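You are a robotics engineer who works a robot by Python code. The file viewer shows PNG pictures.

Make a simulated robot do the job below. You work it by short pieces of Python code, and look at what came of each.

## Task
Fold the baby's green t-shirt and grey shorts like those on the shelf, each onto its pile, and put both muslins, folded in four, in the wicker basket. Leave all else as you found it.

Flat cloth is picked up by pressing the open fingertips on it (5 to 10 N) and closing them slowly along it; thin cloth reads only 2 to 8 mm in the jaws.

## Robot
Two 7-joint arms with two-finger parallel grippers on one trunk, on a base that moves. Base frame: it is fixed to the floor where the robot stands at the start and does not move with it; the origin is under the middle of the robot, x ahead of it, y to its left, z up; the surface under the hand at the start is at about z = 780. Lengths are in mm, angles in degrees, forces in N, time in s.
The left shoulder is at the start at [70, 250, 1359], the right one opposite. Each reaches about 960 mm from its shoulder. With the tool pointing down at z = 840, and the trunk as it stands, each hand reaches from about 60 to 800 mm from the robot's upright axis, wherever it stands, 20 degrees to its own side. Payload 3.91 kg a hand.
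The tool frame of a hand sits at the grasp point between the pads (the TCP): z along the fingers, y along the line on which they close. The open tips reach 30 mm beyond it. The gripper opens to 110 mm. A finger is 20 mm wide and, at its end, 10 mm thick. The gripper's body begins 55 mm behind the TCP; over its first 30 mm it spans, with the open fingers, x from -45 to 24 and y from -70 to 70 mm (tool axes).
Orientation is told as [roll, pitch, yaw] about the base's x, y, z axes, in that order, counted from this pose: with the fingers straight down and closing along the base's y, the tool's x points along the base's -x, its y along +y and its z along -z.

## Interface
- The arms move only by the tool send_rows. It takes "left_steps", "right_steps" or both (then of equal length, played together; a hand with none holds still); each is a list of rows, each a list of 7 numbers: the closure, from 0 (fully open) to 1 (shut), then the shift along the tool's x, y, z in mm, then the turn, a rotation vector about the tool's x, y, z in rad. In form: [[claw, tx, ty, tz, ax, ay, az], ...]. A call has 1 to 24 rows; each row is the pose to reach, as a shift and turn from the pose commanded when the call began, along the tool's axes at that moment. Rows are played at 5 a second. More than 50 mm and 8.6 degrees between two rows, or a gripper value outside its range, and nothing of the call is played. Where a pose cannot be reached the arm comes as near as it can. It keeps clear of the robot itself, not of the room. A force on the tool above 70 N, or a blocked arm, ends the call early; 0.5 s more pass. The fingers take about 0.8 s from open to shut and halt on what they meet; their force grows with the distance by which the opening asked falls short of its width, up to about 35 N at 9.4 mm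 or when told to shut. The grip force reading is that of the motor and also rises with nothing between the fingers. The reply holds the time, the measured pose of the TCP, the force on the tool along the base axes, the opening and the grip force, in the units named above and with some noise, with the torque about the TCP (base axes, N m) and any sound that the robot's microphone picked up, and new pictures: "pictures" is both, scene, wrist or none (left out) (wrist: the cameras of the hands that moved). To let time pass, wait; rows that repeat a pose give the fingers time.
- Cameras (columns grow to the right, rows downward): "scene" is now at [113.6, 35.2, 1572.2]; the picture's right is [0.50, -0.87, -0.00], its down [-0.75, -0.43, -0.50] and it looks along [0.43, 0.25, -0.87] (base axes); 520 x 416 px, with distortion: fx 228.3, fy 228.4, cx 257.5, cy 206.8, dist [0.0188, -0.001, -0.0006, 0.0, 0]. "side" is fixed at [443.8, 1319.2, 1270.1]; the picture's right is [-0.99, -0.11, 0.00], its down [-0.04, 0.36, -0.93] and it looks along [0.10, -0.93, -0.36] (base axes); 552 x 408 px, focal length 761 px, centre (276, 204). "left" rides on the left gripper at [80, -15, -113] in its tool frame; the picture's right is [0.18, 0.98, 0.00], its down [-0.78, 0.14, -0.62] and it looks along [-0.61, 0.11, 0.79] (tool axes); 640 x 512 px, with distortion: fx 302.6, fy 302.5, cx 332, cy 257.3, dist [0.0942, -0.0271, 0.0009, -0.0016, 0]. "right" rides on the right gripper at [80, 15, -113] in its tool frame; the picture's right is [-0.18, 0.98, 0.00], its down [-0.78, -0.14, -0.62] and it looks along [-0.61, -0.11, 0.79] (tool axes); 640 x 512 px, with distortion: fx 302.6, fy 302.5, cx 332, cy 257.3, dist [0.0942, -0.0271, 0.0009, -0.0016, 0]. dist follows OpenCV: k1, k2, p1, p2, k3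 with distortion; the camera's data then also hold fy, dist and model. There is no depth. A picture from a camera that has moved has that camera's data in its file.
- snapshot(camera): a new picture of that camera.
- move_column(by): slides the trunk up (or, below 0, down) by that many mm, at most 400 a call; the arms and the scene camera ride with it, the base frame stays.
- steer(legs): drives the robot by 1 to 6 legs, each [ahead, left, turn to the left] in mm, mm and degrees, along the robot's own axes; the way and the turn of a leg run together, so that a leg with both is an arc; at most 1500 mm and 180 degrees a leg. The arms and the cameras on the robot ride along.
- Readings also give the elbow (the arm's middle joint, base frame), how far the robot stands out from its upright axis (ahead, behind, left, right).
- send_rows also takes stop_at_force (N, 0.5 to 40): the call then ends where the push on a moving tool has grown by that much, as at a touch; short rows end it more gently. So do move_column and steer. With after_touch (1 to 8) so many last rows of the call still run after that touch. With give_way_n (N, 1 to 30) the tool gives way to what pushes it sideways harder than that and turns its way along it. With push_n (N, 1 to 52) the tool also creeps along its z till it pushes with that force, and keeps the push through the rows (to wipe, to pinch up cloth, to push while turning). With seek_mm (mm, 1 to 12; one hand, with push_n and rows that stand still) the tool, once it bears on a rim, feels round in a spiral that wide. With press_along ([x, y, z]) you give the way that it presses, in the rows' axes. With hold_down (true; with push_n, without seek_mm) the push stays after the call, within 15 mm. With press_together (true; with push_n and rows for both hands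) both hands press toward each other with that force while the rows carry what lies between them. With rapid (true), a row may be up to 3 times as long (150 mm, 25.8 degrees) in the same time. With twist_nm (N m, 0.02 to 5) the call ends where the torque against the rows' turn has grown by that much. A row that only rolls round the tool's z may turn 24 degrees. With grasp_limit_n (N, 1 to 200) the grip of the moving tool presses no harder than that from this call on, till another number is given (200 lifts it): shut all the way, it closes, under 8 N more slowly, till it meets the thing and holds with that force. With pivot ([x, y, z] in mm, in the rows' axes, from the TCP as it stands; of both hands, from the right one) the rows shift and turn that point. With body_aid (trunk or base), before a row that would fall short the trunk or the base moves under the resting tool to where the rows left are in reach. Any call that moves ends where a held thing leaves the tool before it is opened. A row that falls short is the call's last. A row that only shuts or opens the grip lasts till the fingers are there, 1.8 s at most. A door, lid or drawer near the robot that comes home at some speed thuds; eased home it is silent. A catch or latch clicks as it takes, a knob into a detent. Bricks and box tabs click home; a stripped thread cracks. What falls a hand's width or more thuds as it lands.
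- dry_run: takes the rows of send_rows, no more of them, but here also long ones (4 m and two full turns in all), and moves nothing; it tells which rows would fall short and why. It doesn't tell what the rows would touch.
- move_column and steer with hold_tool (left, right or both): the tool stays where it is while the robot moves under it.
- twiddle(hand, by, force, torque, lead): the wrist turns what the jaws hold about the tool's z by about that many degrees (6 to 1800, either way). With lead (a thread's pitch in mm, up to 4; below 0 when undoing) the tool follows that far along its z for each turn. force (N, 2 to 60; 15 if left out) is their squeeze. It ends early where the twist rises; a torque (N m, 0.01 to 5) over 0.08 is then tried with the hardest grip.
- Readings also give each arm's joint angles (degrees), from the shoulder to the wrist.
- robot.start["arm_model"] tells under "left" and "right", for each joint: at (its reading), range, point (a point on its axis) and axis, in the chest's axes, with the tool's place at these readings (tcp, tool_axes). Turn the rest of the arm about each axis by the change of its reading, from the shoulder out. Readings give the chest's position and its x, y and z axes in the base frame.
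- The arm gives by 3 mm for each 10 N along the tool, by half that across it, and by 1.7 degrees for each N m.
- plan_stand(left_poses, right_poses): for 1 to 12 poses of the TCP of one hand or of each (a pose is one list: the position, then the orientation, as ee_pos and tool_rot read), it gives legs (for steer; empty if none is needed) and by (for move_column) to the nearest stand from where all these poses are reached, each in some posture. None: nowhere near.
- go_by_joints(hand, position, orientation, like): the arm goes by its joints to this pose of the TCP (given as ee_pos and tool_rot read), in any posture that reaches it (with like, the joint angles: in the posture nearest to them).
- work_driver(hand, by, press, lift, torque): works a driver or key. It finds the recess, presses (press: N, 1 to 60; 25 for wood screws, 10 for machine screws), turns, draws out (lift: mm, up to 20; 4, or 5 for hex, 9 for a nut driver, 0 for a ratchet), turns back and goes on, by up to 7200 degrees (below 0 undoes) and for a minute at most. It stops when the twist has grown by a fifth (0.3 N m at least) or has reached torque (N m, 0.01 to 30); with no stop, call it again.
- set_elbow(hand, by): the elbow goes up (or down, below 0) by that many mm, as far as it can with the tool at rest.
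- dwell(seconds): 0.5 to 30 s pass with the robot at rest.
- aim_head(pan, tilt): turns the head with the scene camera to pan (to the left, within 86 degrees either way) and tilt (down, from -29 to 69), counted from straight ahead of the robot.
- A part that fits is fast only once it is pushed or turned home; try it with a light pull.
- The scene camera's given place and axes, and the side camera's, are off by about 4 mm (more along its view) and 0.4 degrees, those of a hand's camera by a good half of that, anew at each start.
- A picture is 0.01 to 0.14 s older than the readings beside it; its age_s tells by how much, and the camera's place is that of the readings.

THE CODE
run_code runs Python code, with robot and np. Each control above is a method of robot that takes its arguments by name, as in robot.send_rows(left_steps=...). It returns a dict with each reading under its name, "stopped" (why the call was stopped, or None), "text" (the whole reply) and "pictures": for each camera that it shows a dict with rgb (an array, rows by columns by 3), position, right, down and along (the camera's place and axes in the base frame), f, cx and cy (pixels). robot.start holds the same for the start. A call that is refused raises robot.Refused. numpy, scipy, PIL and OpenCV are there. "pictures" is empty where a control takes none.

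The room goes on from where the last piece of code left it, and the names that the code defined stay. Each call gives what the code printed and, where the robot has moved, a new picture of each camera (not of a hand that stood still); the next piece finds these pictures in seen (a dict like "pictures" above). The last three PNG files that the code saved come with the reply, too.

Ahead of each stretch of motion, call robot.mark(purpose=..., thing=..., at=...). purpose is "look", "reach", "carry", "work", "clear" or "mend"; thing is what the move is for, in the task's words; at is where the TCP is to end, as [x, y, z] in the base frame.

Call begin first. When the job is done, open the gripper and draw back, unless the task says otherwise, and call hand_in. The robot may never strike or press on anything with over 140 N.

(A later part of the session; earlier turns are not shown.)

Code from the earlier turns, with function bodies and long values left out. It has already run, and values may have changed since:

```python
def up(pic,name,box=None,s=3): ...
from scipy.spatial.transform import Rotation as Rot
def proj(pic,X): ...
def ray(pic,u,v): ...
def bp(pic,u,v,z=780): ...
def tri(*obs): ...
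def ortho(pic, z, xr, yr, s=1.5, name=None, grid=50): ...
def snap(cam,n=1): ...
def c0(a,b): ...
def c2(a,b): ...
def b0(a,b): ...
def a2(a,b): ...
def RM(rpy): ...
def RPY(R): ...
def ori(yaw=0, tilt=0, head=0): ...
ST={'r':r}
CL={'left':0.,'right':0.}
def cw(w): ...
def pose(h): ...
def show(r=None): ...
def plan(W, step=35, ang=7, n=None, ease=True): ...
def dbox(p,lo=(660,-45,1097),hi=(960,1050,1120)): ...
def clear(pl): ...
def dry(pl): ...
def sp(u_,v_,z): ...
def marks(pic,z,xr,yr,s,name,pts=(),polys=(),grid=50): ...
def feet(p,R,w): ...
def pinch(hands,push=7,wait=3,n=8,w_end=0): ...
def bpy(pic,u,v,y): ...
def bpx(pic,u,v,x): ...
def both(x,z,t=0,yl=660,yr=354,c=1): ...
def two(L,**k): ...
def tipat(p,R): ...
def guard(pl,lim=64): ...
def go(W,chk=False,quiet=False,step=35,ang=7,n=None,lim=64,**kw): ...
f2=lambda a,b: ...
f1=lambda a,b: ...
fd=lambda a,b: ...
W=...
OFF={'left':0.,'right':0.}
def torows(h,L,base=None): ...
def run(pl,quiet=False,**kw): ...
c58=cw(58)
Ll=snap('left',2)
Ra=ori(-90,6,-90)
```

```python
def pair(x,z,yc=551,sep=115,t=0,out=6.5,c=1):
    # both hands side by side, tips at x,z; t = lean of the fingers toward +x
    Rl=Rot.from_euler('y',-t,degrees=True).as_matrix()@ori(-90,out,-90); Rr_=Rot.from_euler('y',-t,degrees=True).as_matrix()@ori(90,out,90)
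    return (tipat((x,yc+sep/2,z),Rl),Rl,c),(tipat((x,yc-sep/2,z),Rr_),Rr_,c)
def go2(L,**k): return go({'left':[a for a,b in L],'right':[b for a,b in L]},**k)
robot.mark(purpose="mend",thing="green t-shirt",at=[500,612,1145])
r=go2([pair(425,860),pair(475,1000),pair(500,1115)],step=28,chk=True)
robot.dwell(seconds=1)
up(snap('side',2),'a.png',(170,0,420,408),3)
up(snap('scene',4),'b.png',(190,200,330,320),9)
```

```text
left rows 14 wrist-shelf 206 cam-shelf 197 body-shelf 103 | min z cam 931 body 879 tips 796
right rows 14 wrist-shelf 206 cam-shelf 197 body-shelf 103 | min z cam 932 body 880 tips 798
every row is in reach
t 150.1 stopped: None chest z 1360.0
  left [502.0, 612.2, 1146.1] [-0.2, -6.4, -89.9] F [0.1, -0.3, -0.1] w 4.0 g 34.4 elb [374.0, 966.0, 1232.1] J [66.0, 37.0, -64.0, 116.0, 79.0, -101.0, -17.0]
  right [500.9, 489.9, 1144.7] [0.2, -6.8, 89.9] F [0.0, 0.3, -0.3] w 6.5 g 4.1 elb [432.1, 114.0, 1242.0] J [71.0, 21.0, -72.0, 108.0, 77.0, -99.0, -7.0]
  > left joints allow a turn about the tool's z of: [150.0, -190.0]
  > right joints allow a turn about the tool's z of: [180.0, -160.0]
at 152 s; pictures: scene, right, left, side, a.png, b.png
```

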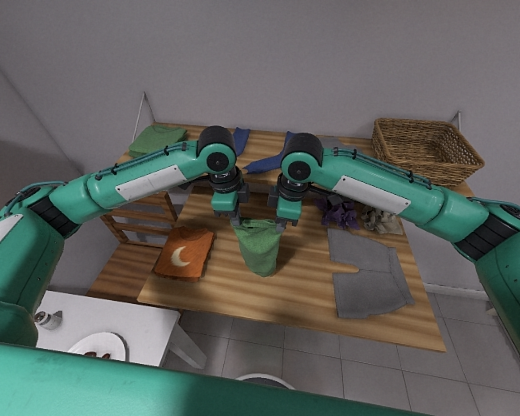

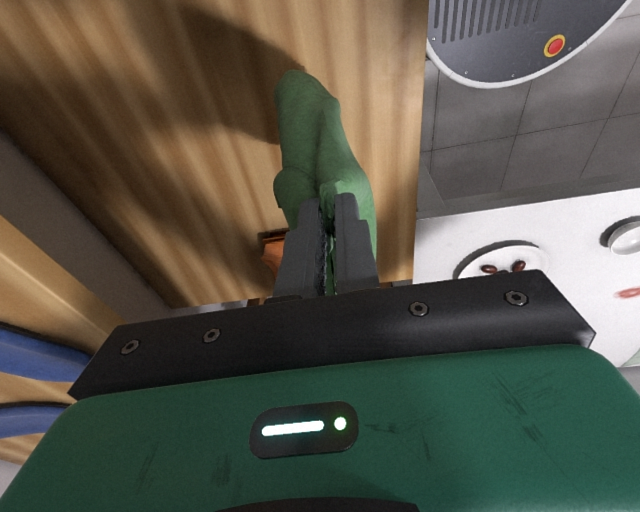

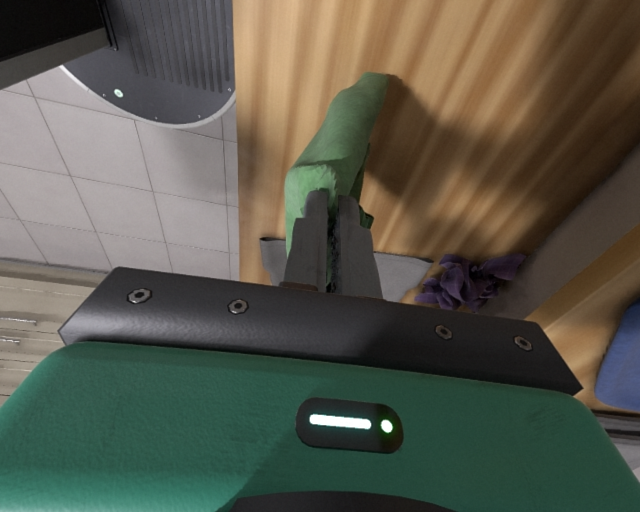

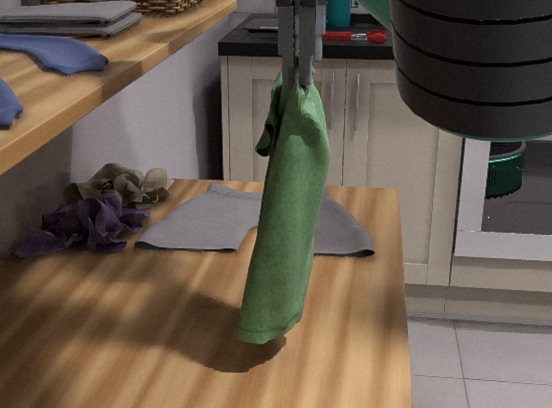

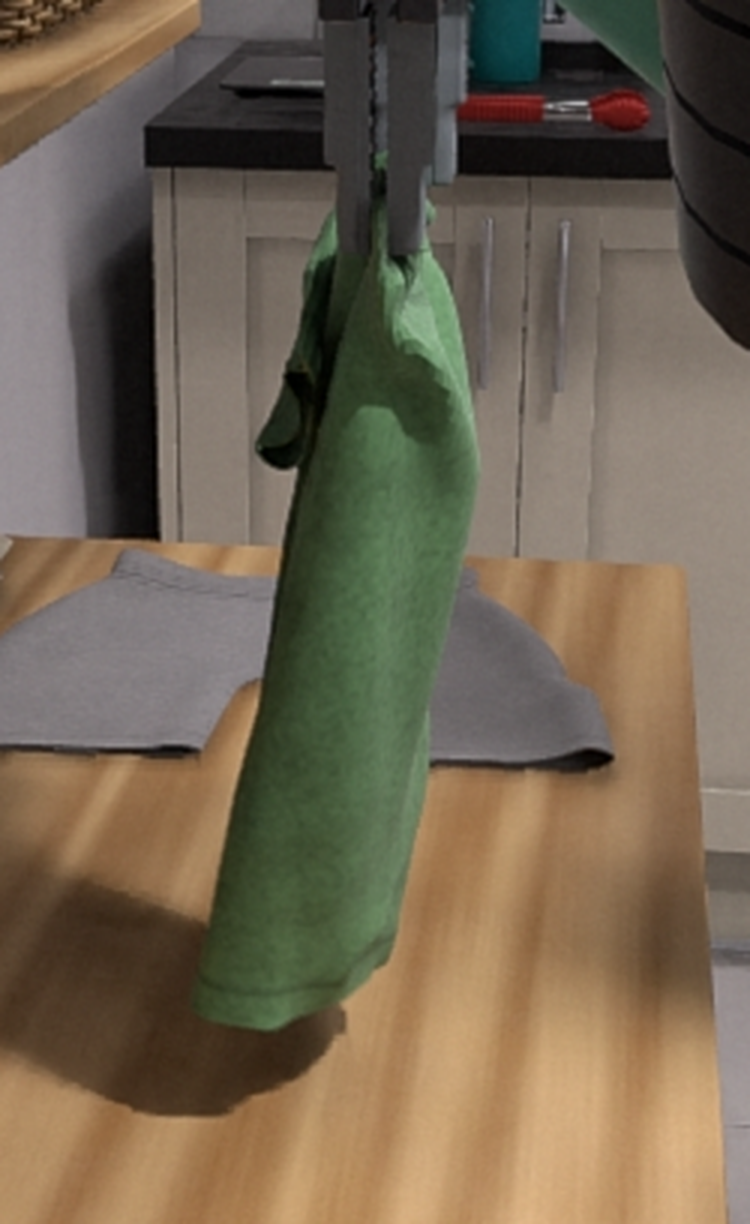

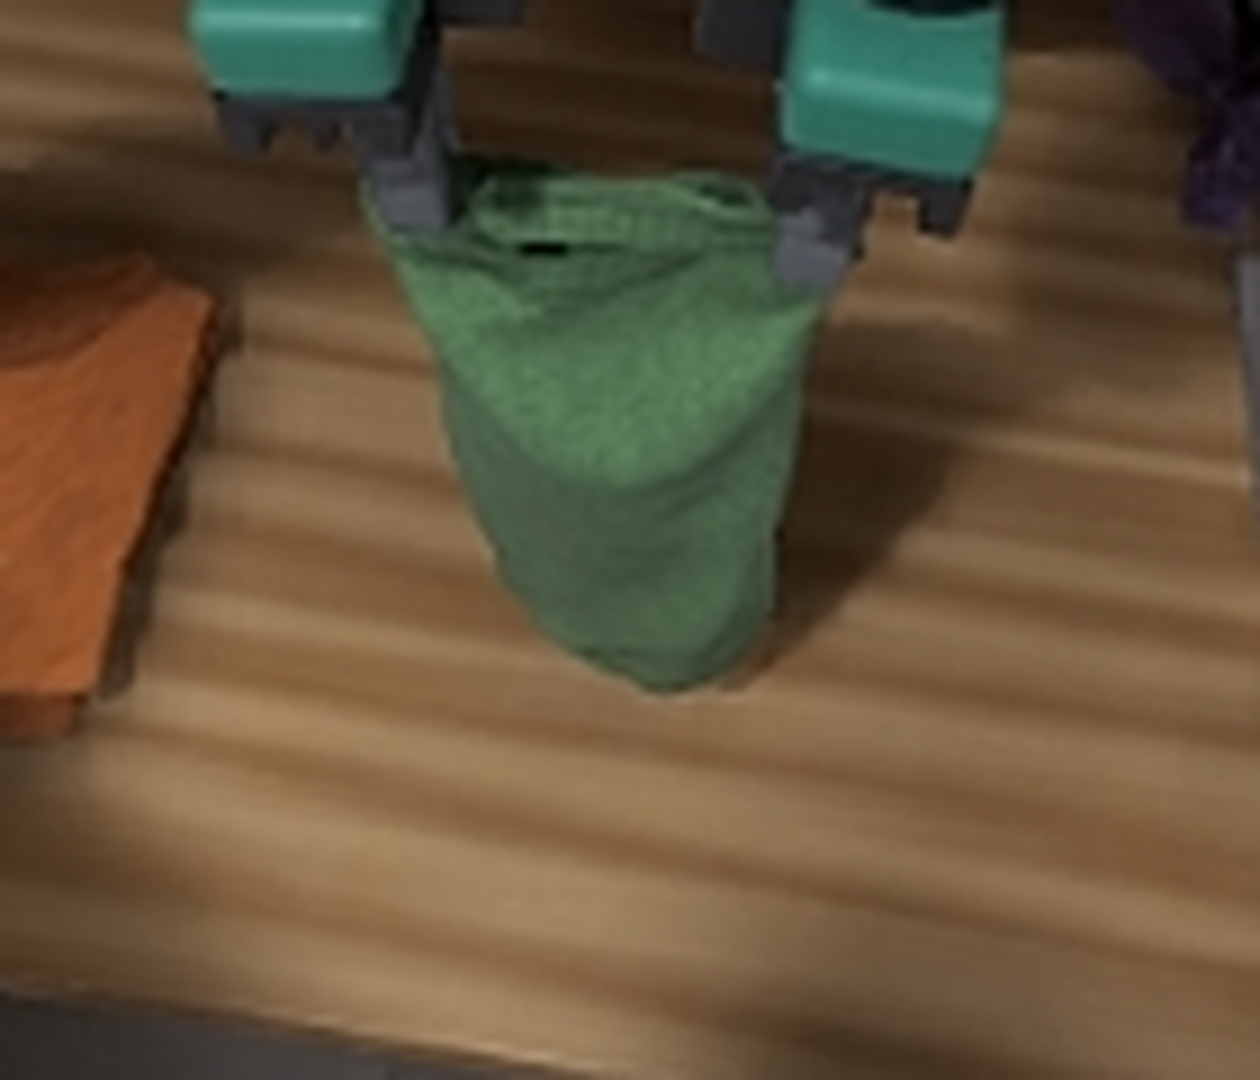

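```python
print(bpy(snap('side'),258,343,615))
r=go2([pair(585,1112,t=10),pair(580,1082,t=10),pair(535,1035,t=8),pair(470,965,t=3),pair(435,920,t=0)],step=22,chk=True)
up(snap('side',2),'a.png',(130,150,450,408),4)
up(snap('scene',4),'b.png',(200,210,320,310),10)
```

```text
[540. 615. 836.]
left rows 16 wrist-shelf 203 cam-shelf 147 body-shelf 51 | min z cam 1053 body 1002 tips 919
right rows 16 wrist-shelf 203 cam-shelf 147 body-shelf 51 | min z cam 1053 body 1002 tips 919
every row is in reach
t 156.5 stopped: None chest z 1359.3
  left [434.6, 611.5, 949.8] [-0.1, -6.7, -89.9] F [0.1, -0.2, 0.2] w 4.0 g 34.7 elb [307.0, 982.1, 1148.0] J [47.0, 40.0, -76.0, 117.0, 57.0, -84.0, -17.0]
  right [435.0, 489.6, 949.0] [-0.3, -6.3, 90.1] F [0.3, 0.1, 0.4] w 6.5 g 4.0 elb [378.0, 101.0, 1143.0] J [55.0, 23.0, -86.0, 109.0, 56.0, -85.0, -6.0]
  > left joints allow a turn about the tool's z of: [170.0, -220.0]
  > right joints allow a turn about the tool's z of: [220.0, -180.0]
at 157 s; pictures: scene, right, left, side, a.png, b.png
```

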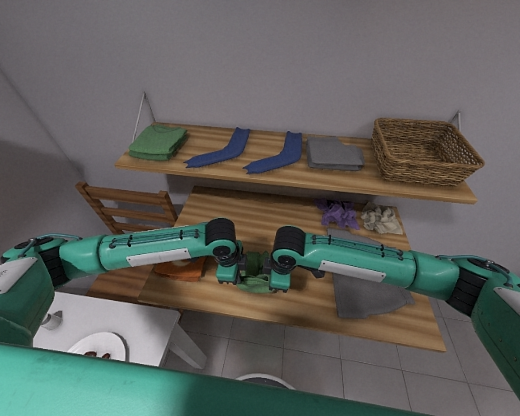

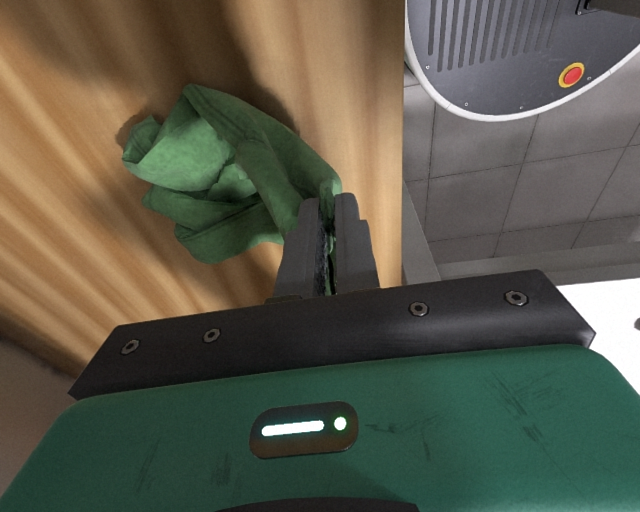

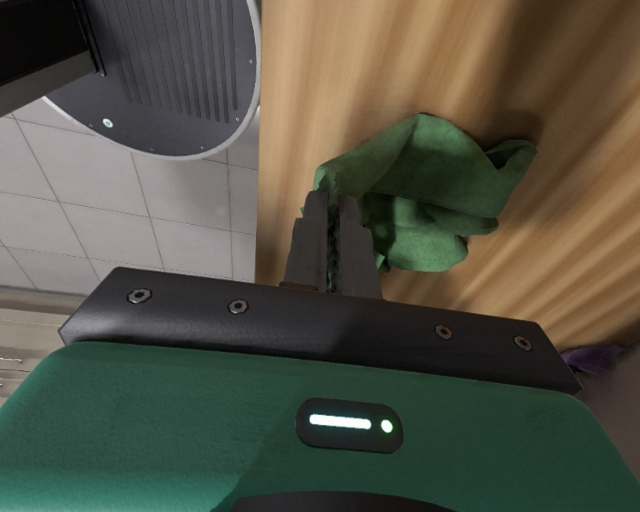

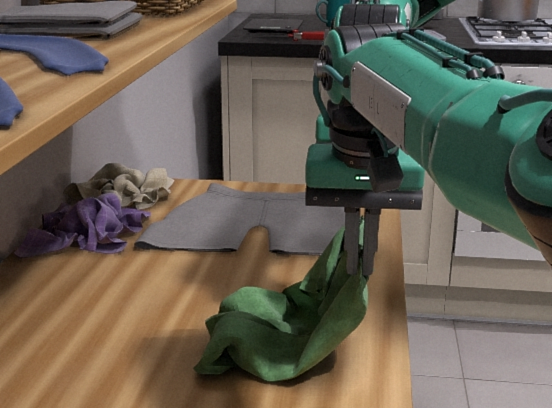

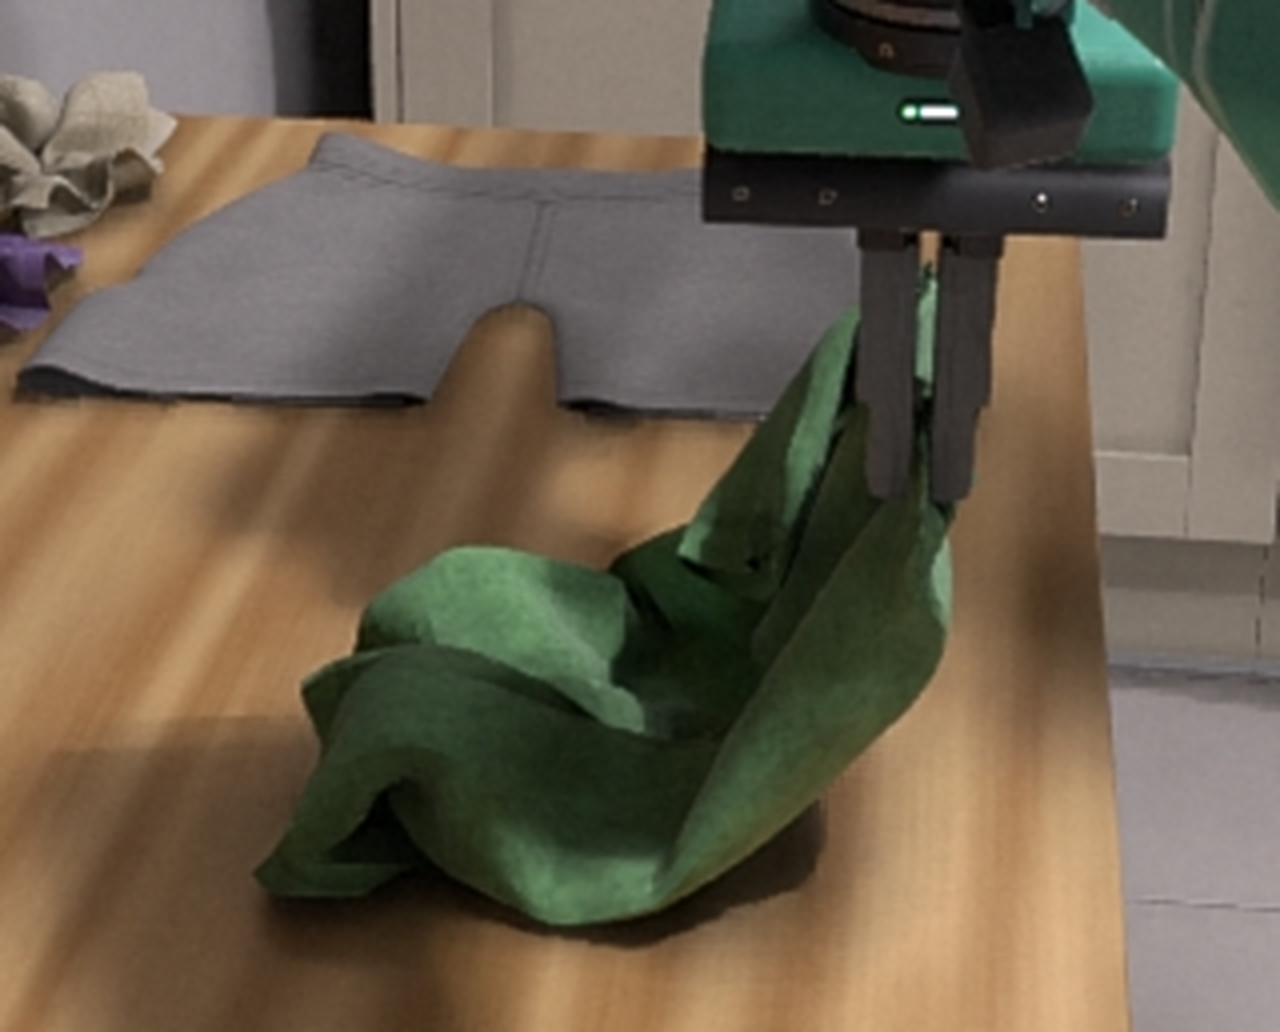

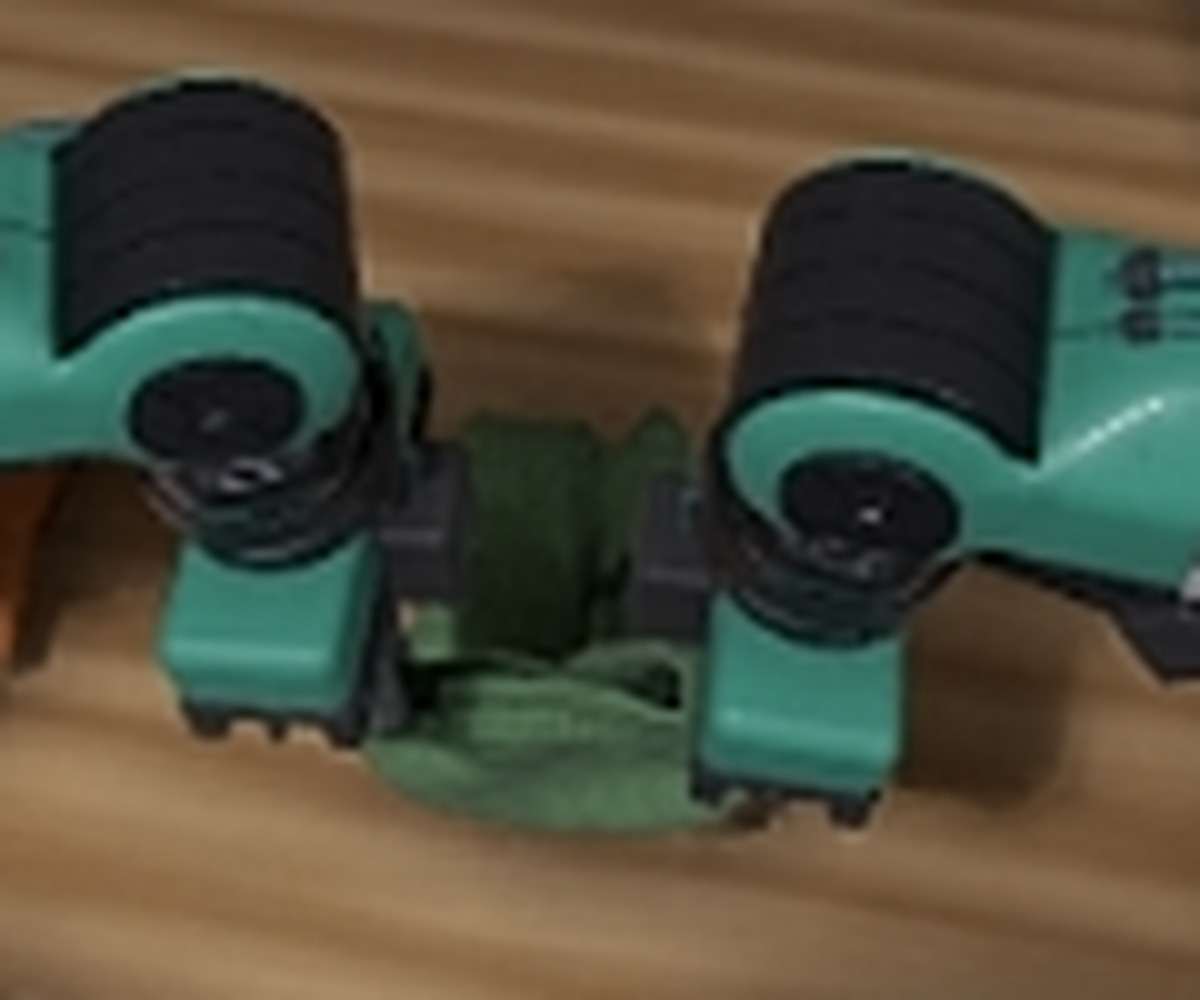

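```python
r=go2([pair(490,1020,t=10),pair(560,1100,t=22)],step=28,chk=True)
robot.dwell(seconds=0.6)
Dd=snap('side',1); up(Dd,'a.png',(100,0,420,408),3)
```

```text
left rows 9 wrist-shelf 226 cam-shelf 191 body-shelf 100 | min z cam 1065 body 1013 tips 931
right rows 9 wrist-shelf 227 cam-shelf 191 body-shelf 100 | min z cam 1065 body 1012 tips 931
every row is in reach
t 158.9 stopped: None chest z 1359.2
  left [549.2, 611.4, 1127.6] [22.0, -5.8, -92.5] F [-0.3, -0.1, -0.1] w 4.0 g 35.1 elb [361.9, 975.0, 1221.0] J [63.0, 39.0, -68.0, 120.0, 55.0, -92.0, -19.0]
  right [549.5, 489.6, 1127.7] [-21.9, -6.2, 92.5] F [-0.2, 0.3, -0.7] w 6.5 g 4.1 elb [429.0, 104.2, 1243.0] J [71.0, 22.0, -78.0, 111.0, 54.0, -92.0, -8.0]
  > left joints allow a turn about the tool's z of: [160.0, -210.0]
  > right joints allow a turn about the tool's z of: [210.0, -180.0]
at 160 s; pictures: scene, right, left, side, a.png
```

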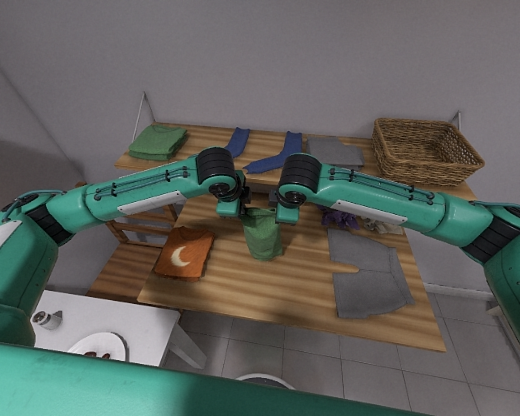

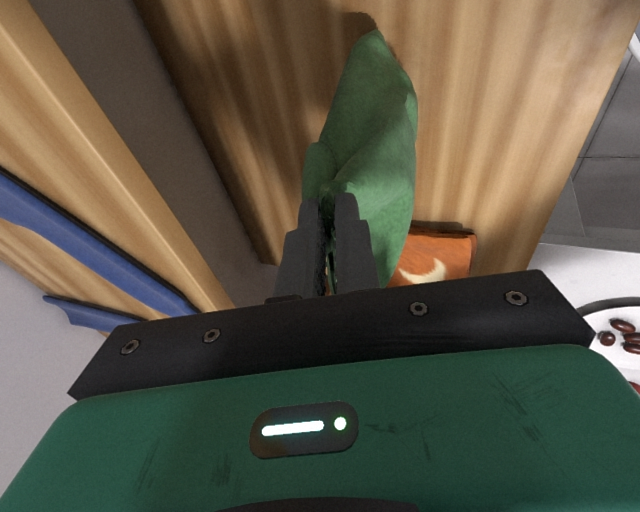

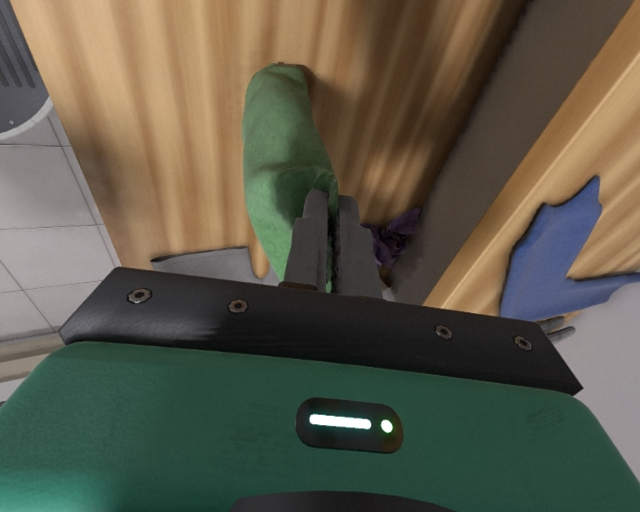

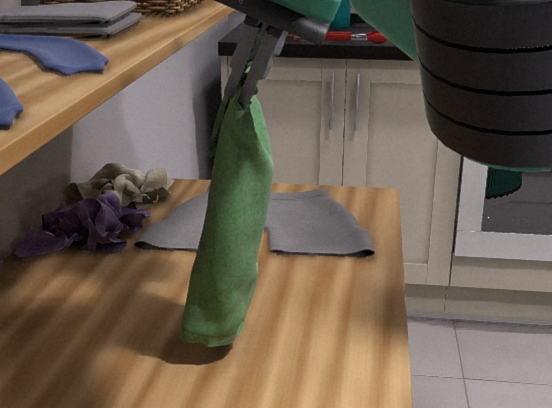

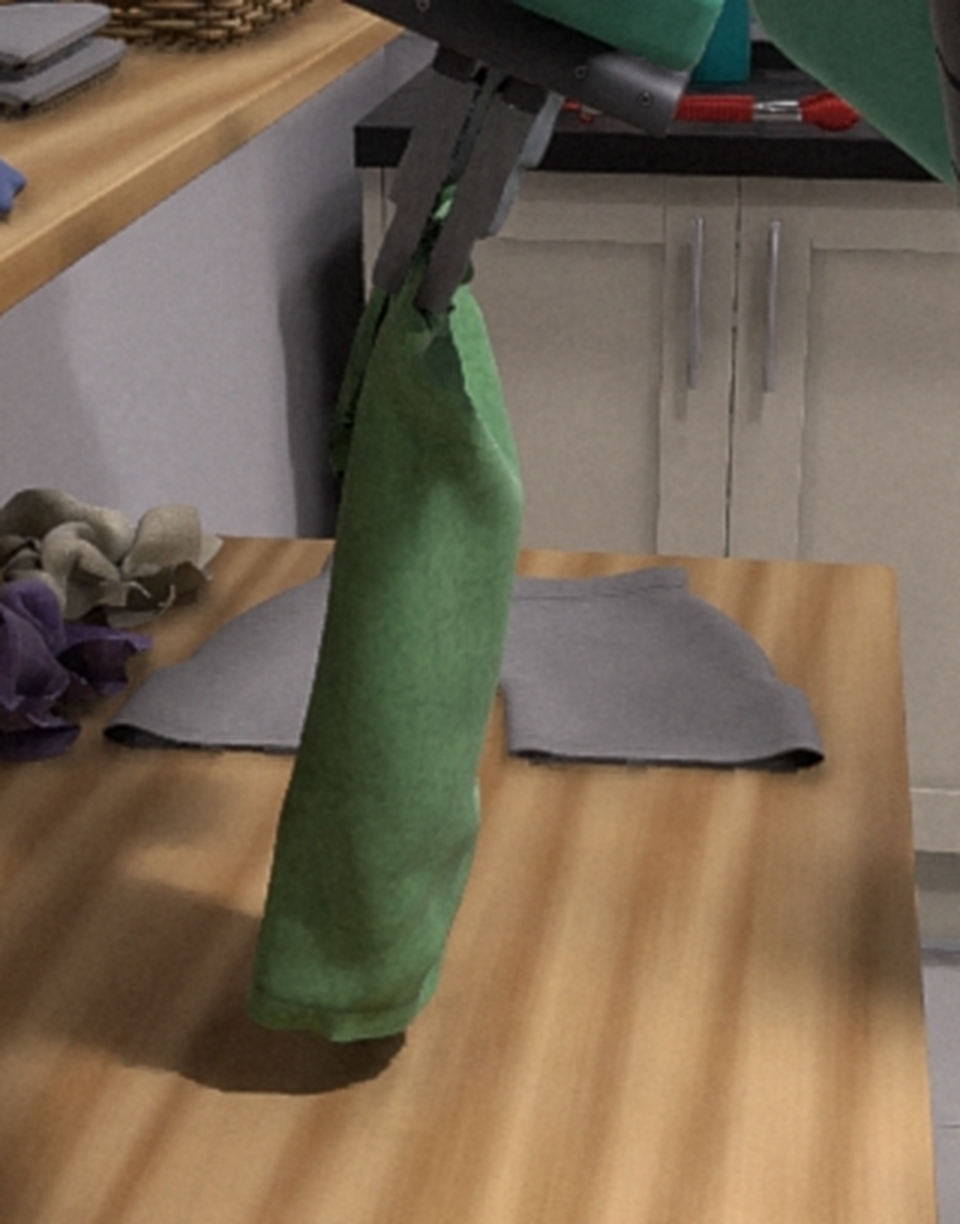

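```python
L=[pair(605,1098,t=22),pair(595,1080,t=22)]
for a in (20,34,47,59):
    L.append(pair(640-300*np.sin(np.radians(a)),782+300*np.cos(np.radians(a)),t=22*(1-a/59)))
r=go2(L,step=22,chk=True)
up(snap('side',2),'a.png',(110,150,470,408),3.6)
up(snap('right',2),'b.png',(0,40,420,320),3)
up(snap('left',2),'c.png',(240,40,640,320),3)
```

```text
left rows 16 wrist-shelf 220 cam-shelf 151 body-shelf 68 | min z cam 1070 body 1018 tips 935
right rows 16 wrist-shelf 220 cam-shelf 151 body-shelf 68 | min z cam 1070 body 1018 tips 935
every row is in reach
t 165.0 stopped: None chest z 1359.0
  left [382.0, 611.2, 966.1] [0.2, -6.5, -89.9] F [0.3, -0.1, 0.1] w 4.0 g 34.9 elb [292.2, 993.0, 1143.0] J [45.0, 42.0, -77.0, 126.0, 54.0, -87.0, -11.0]
  right [382.4, 490.1, 965.9] [-0.2, -6.3, 90.0] F [0.4, 0.0, 0.2] w 6.5 g 4.2 elb [371.8, 99.0, 1137.1] J [54.0, 23.0, -87.0, 117.0, 54.0, -88.0, 2.0]
  > left joints allow a turn about the tool's z of: [190.0, -210.0]
  > right joints allow a turn about the tool's z of: [200.0, -200.0]
at 165 s; pictures: scene, right, left, side, a.png, b.png, c.png
```

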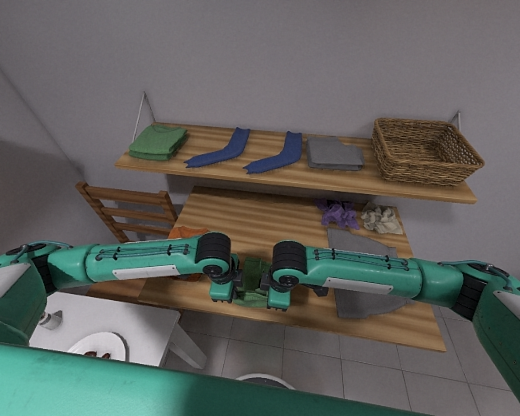

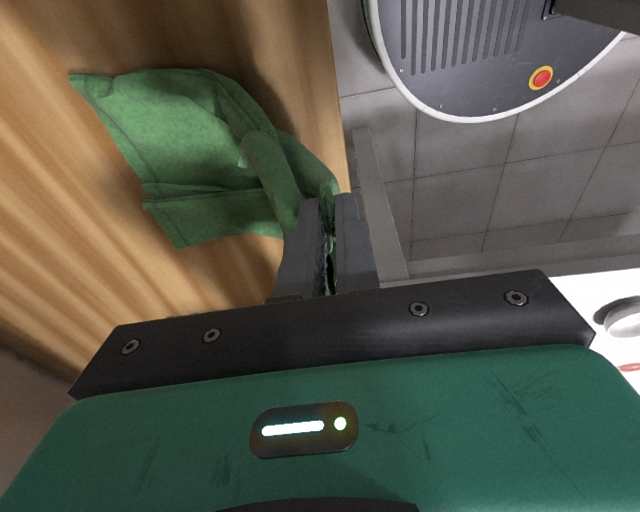

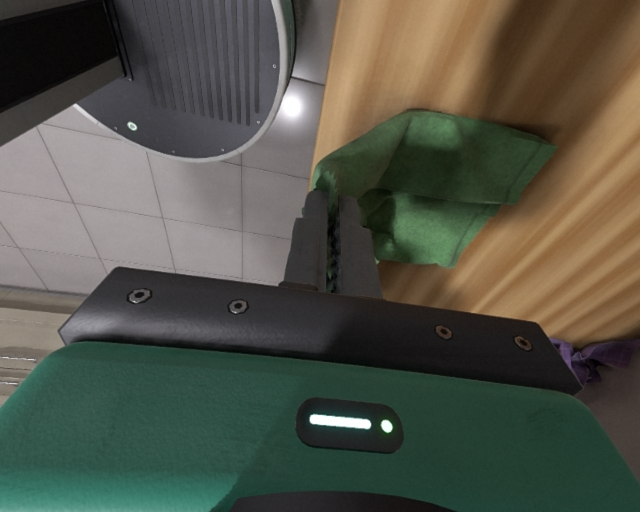

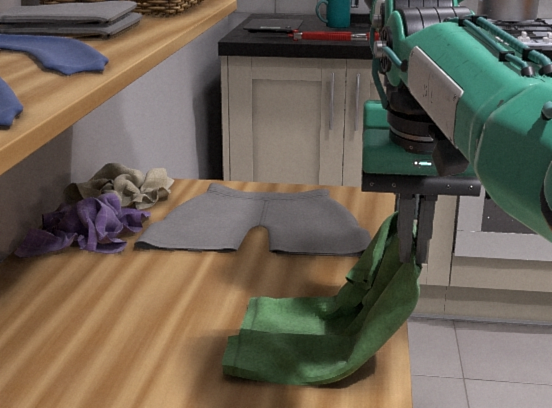

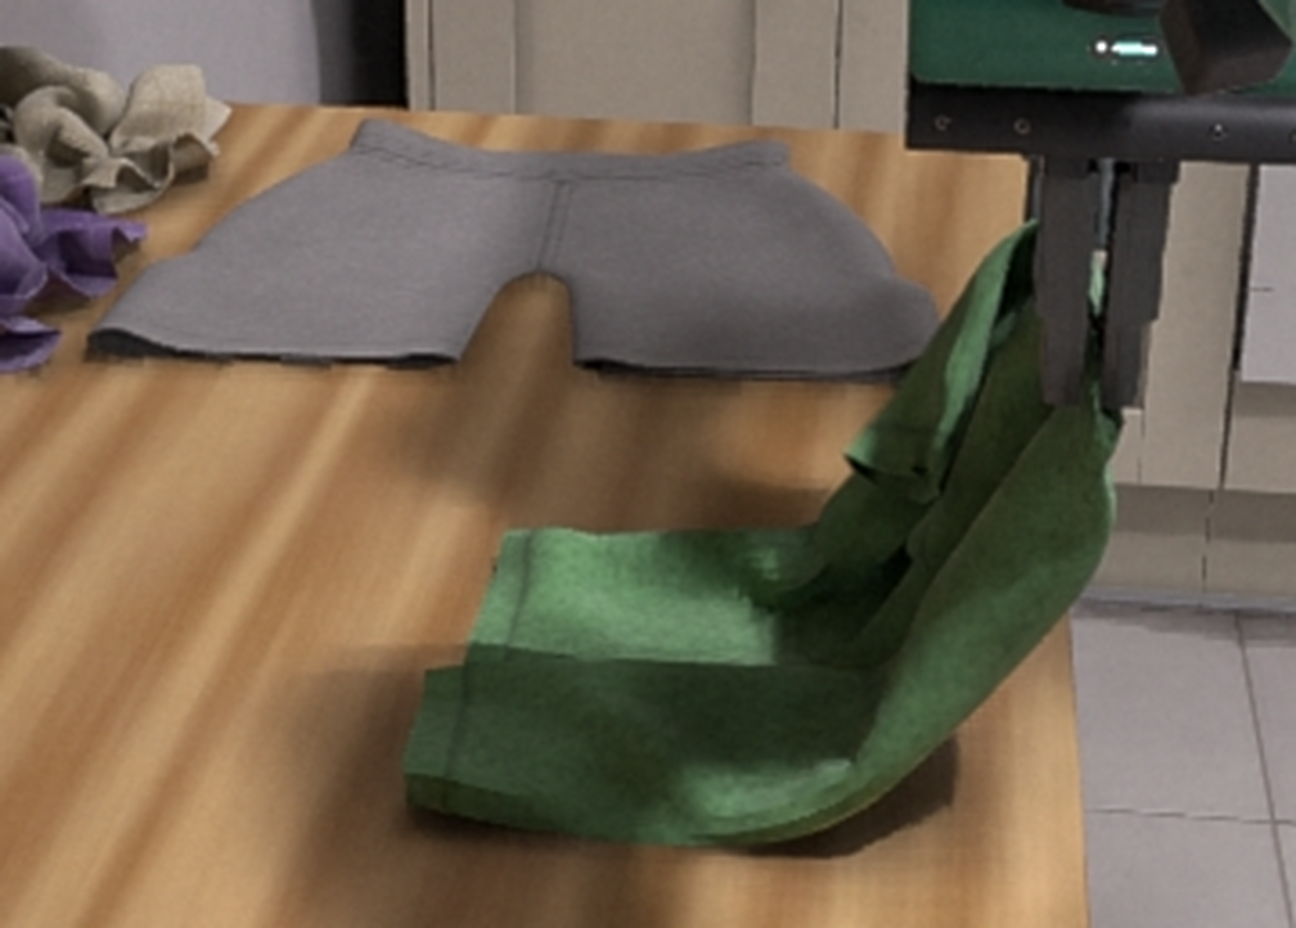

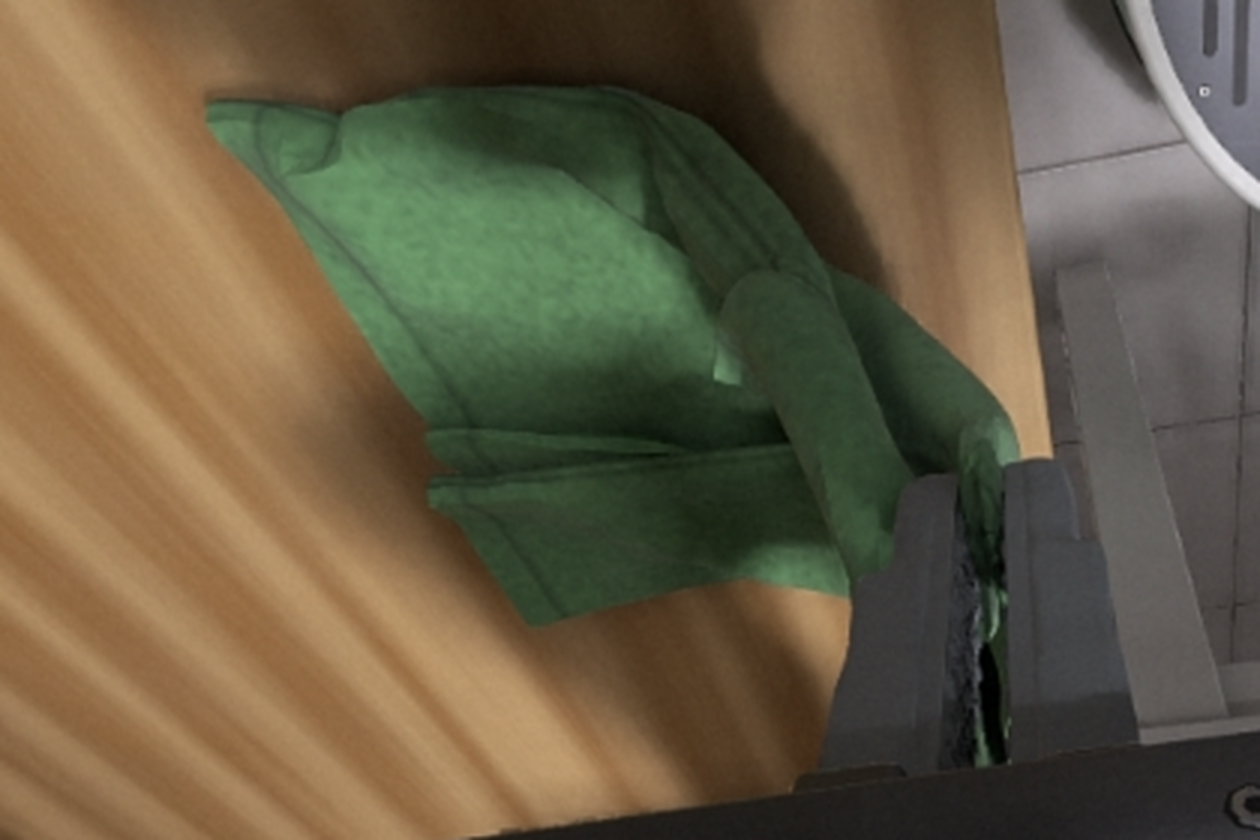

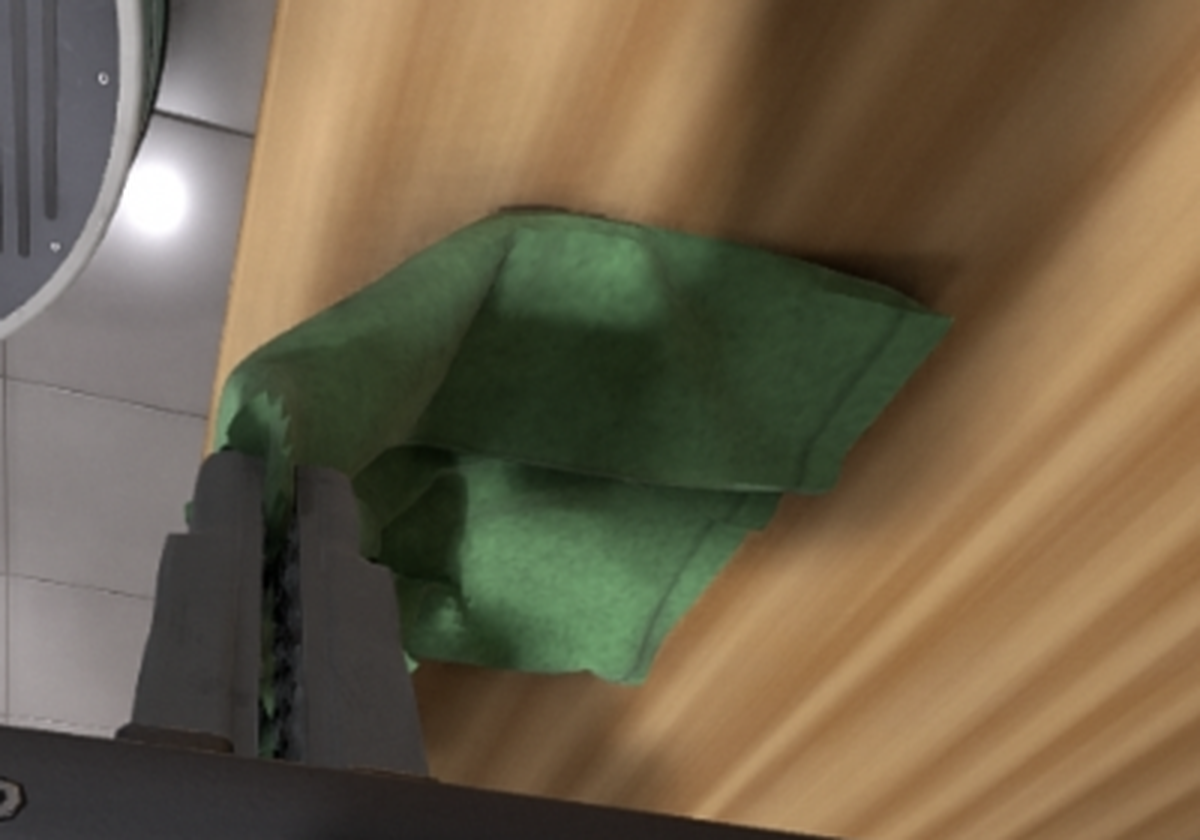

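```python
Rr=snap('right',2); Ll=snap('left',2); Dd=snap('side',2)
ortho(Rr,800,(340,640),(400,700),3.4,'a.png',25)
ortho(Ll,800,(340,640),(400,700),3.4,'b.png',25)
fr=lambda a,b:(Rr,a/3-.33,40+b/3-.33); fl=lambda a,b:(Ll,240+a/3-.33,40+b/3-.33); fd=lambda a,b:(Dd,110+a/3.6-.36,150+b/3.6-.36)
print('R hem corner',tri(fr(207,105),fl(643,683)))
print('L hem corner',tri(fr(535,627),fl(950,318),fd(405,775)))
print('L seam',tri(fr(428,490),fl(830,492),fd(428,670)))
print('pleat',tri(fr(427,432),fl(767,530)))
print('R bulge',tri(fr(430,88),fd(560,530)))
```

```text
R hem corner (array([581. , 435.2, 779.3]), [1.9, 1.9])
L hem corner (array([581.9, 610.7, 799.3]), [3.6, 4.9, 2.9])
L seam (array([585.6, 547.7, 797.6]), [3.2, 5.5, 3.7])
pleat (array([580.1, 529. , 787.9]), [1.2, 1.2])
R bulge (array([538.9, 438. , 787.9]), [17.2, 17.2])
at 165 s; pictures: a.png, b.png
```

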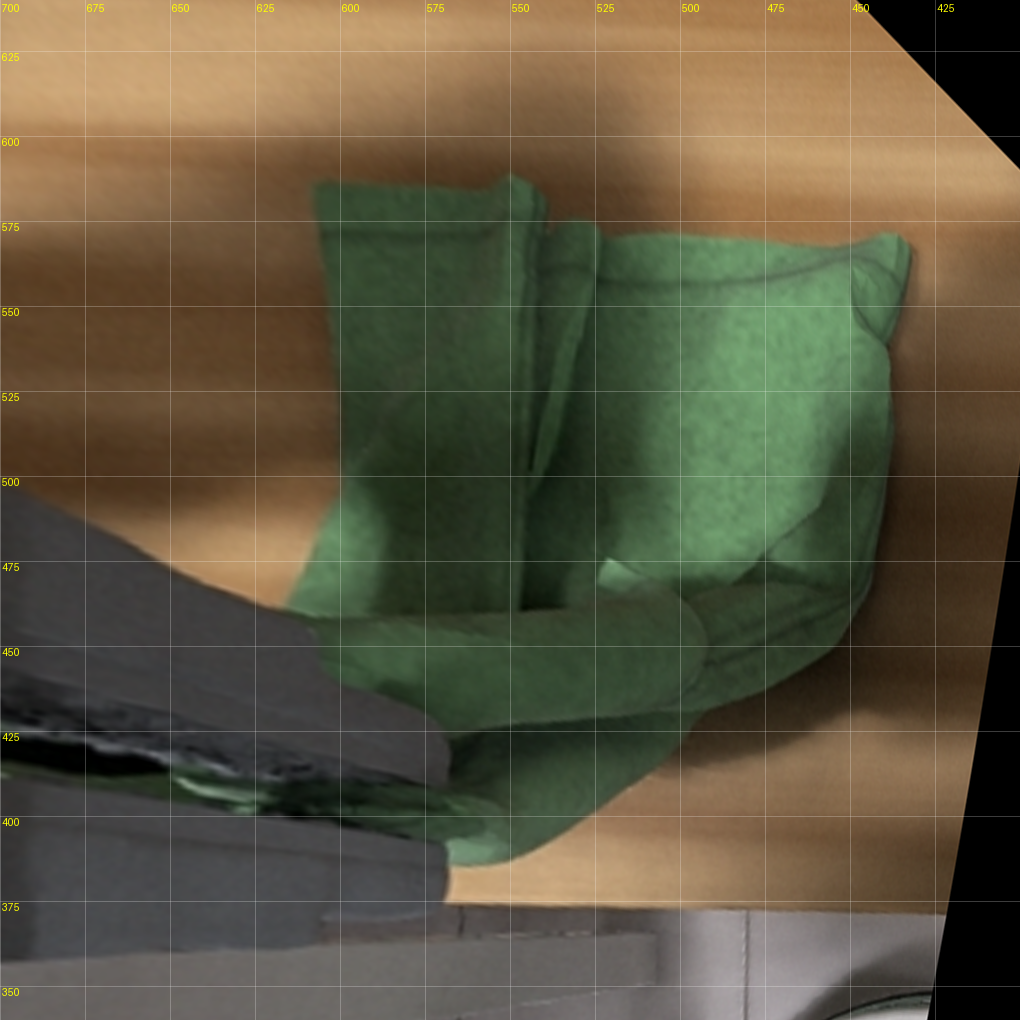

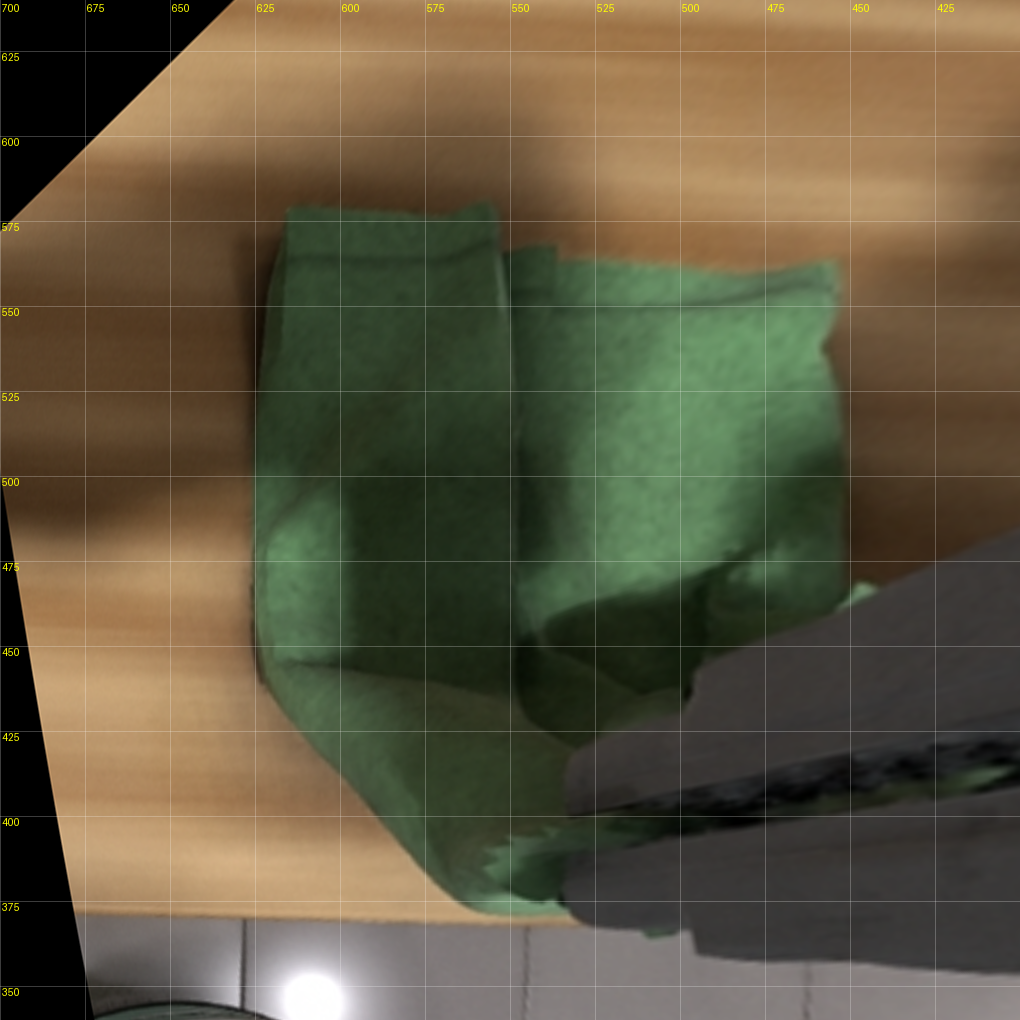

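```python
L=[pair(335,870,t=14),pair(308,818,t=32),pair(345,803,t=42),pair(408,797,t=42)]
r=go2(L,step=18,chk=True)
up(snap('side',2),'a.png',(80,200,480,408),3.4)
ortho(snap('scene',4),795,(340,780),(380,720),2.6,'b.png',25)
```

```text
left rows 16 wrist-shelf 290 cam-shelf 304 body-shelf 217 | min z cam 886 body 811 tips 789
right rows 16 wrist-shelf 290 cam-shelf 303 body-shelf 217 | min z cam 886 body 811 tips 789
every row is in reach
t 168.9 stopped: None chest z 1359.8
  left [387.4, 611.7, 821.2] [41.9, -5.1, -94.4] F [-1.4, -0.6, 4.7] w 4.0 g 34.8 elb [217.0, 983.0, 1079.1] J [28.0, 40.0, -93.0, 114.0, -17.0, -68.0, 7.0]
  right [387.4, 490.3, 821.1] [-42.1, -5.2, 94.3] F [-1.2, 1.2, 2.3] w 6.5 g 5.1 elb [325.9, 121.0, 1075.9] J [43.0, 20.0, -110.0, 106.0, -8.0, -81.0, 20.0]
  > left joints allow a turn about the tool's z of: [220.0, -260.0]
  > right joints allow a turn about the tool's z of: [230.0, -230.0]
at 169 s; pictures: scene, right, left, side, a.png, b.png
```

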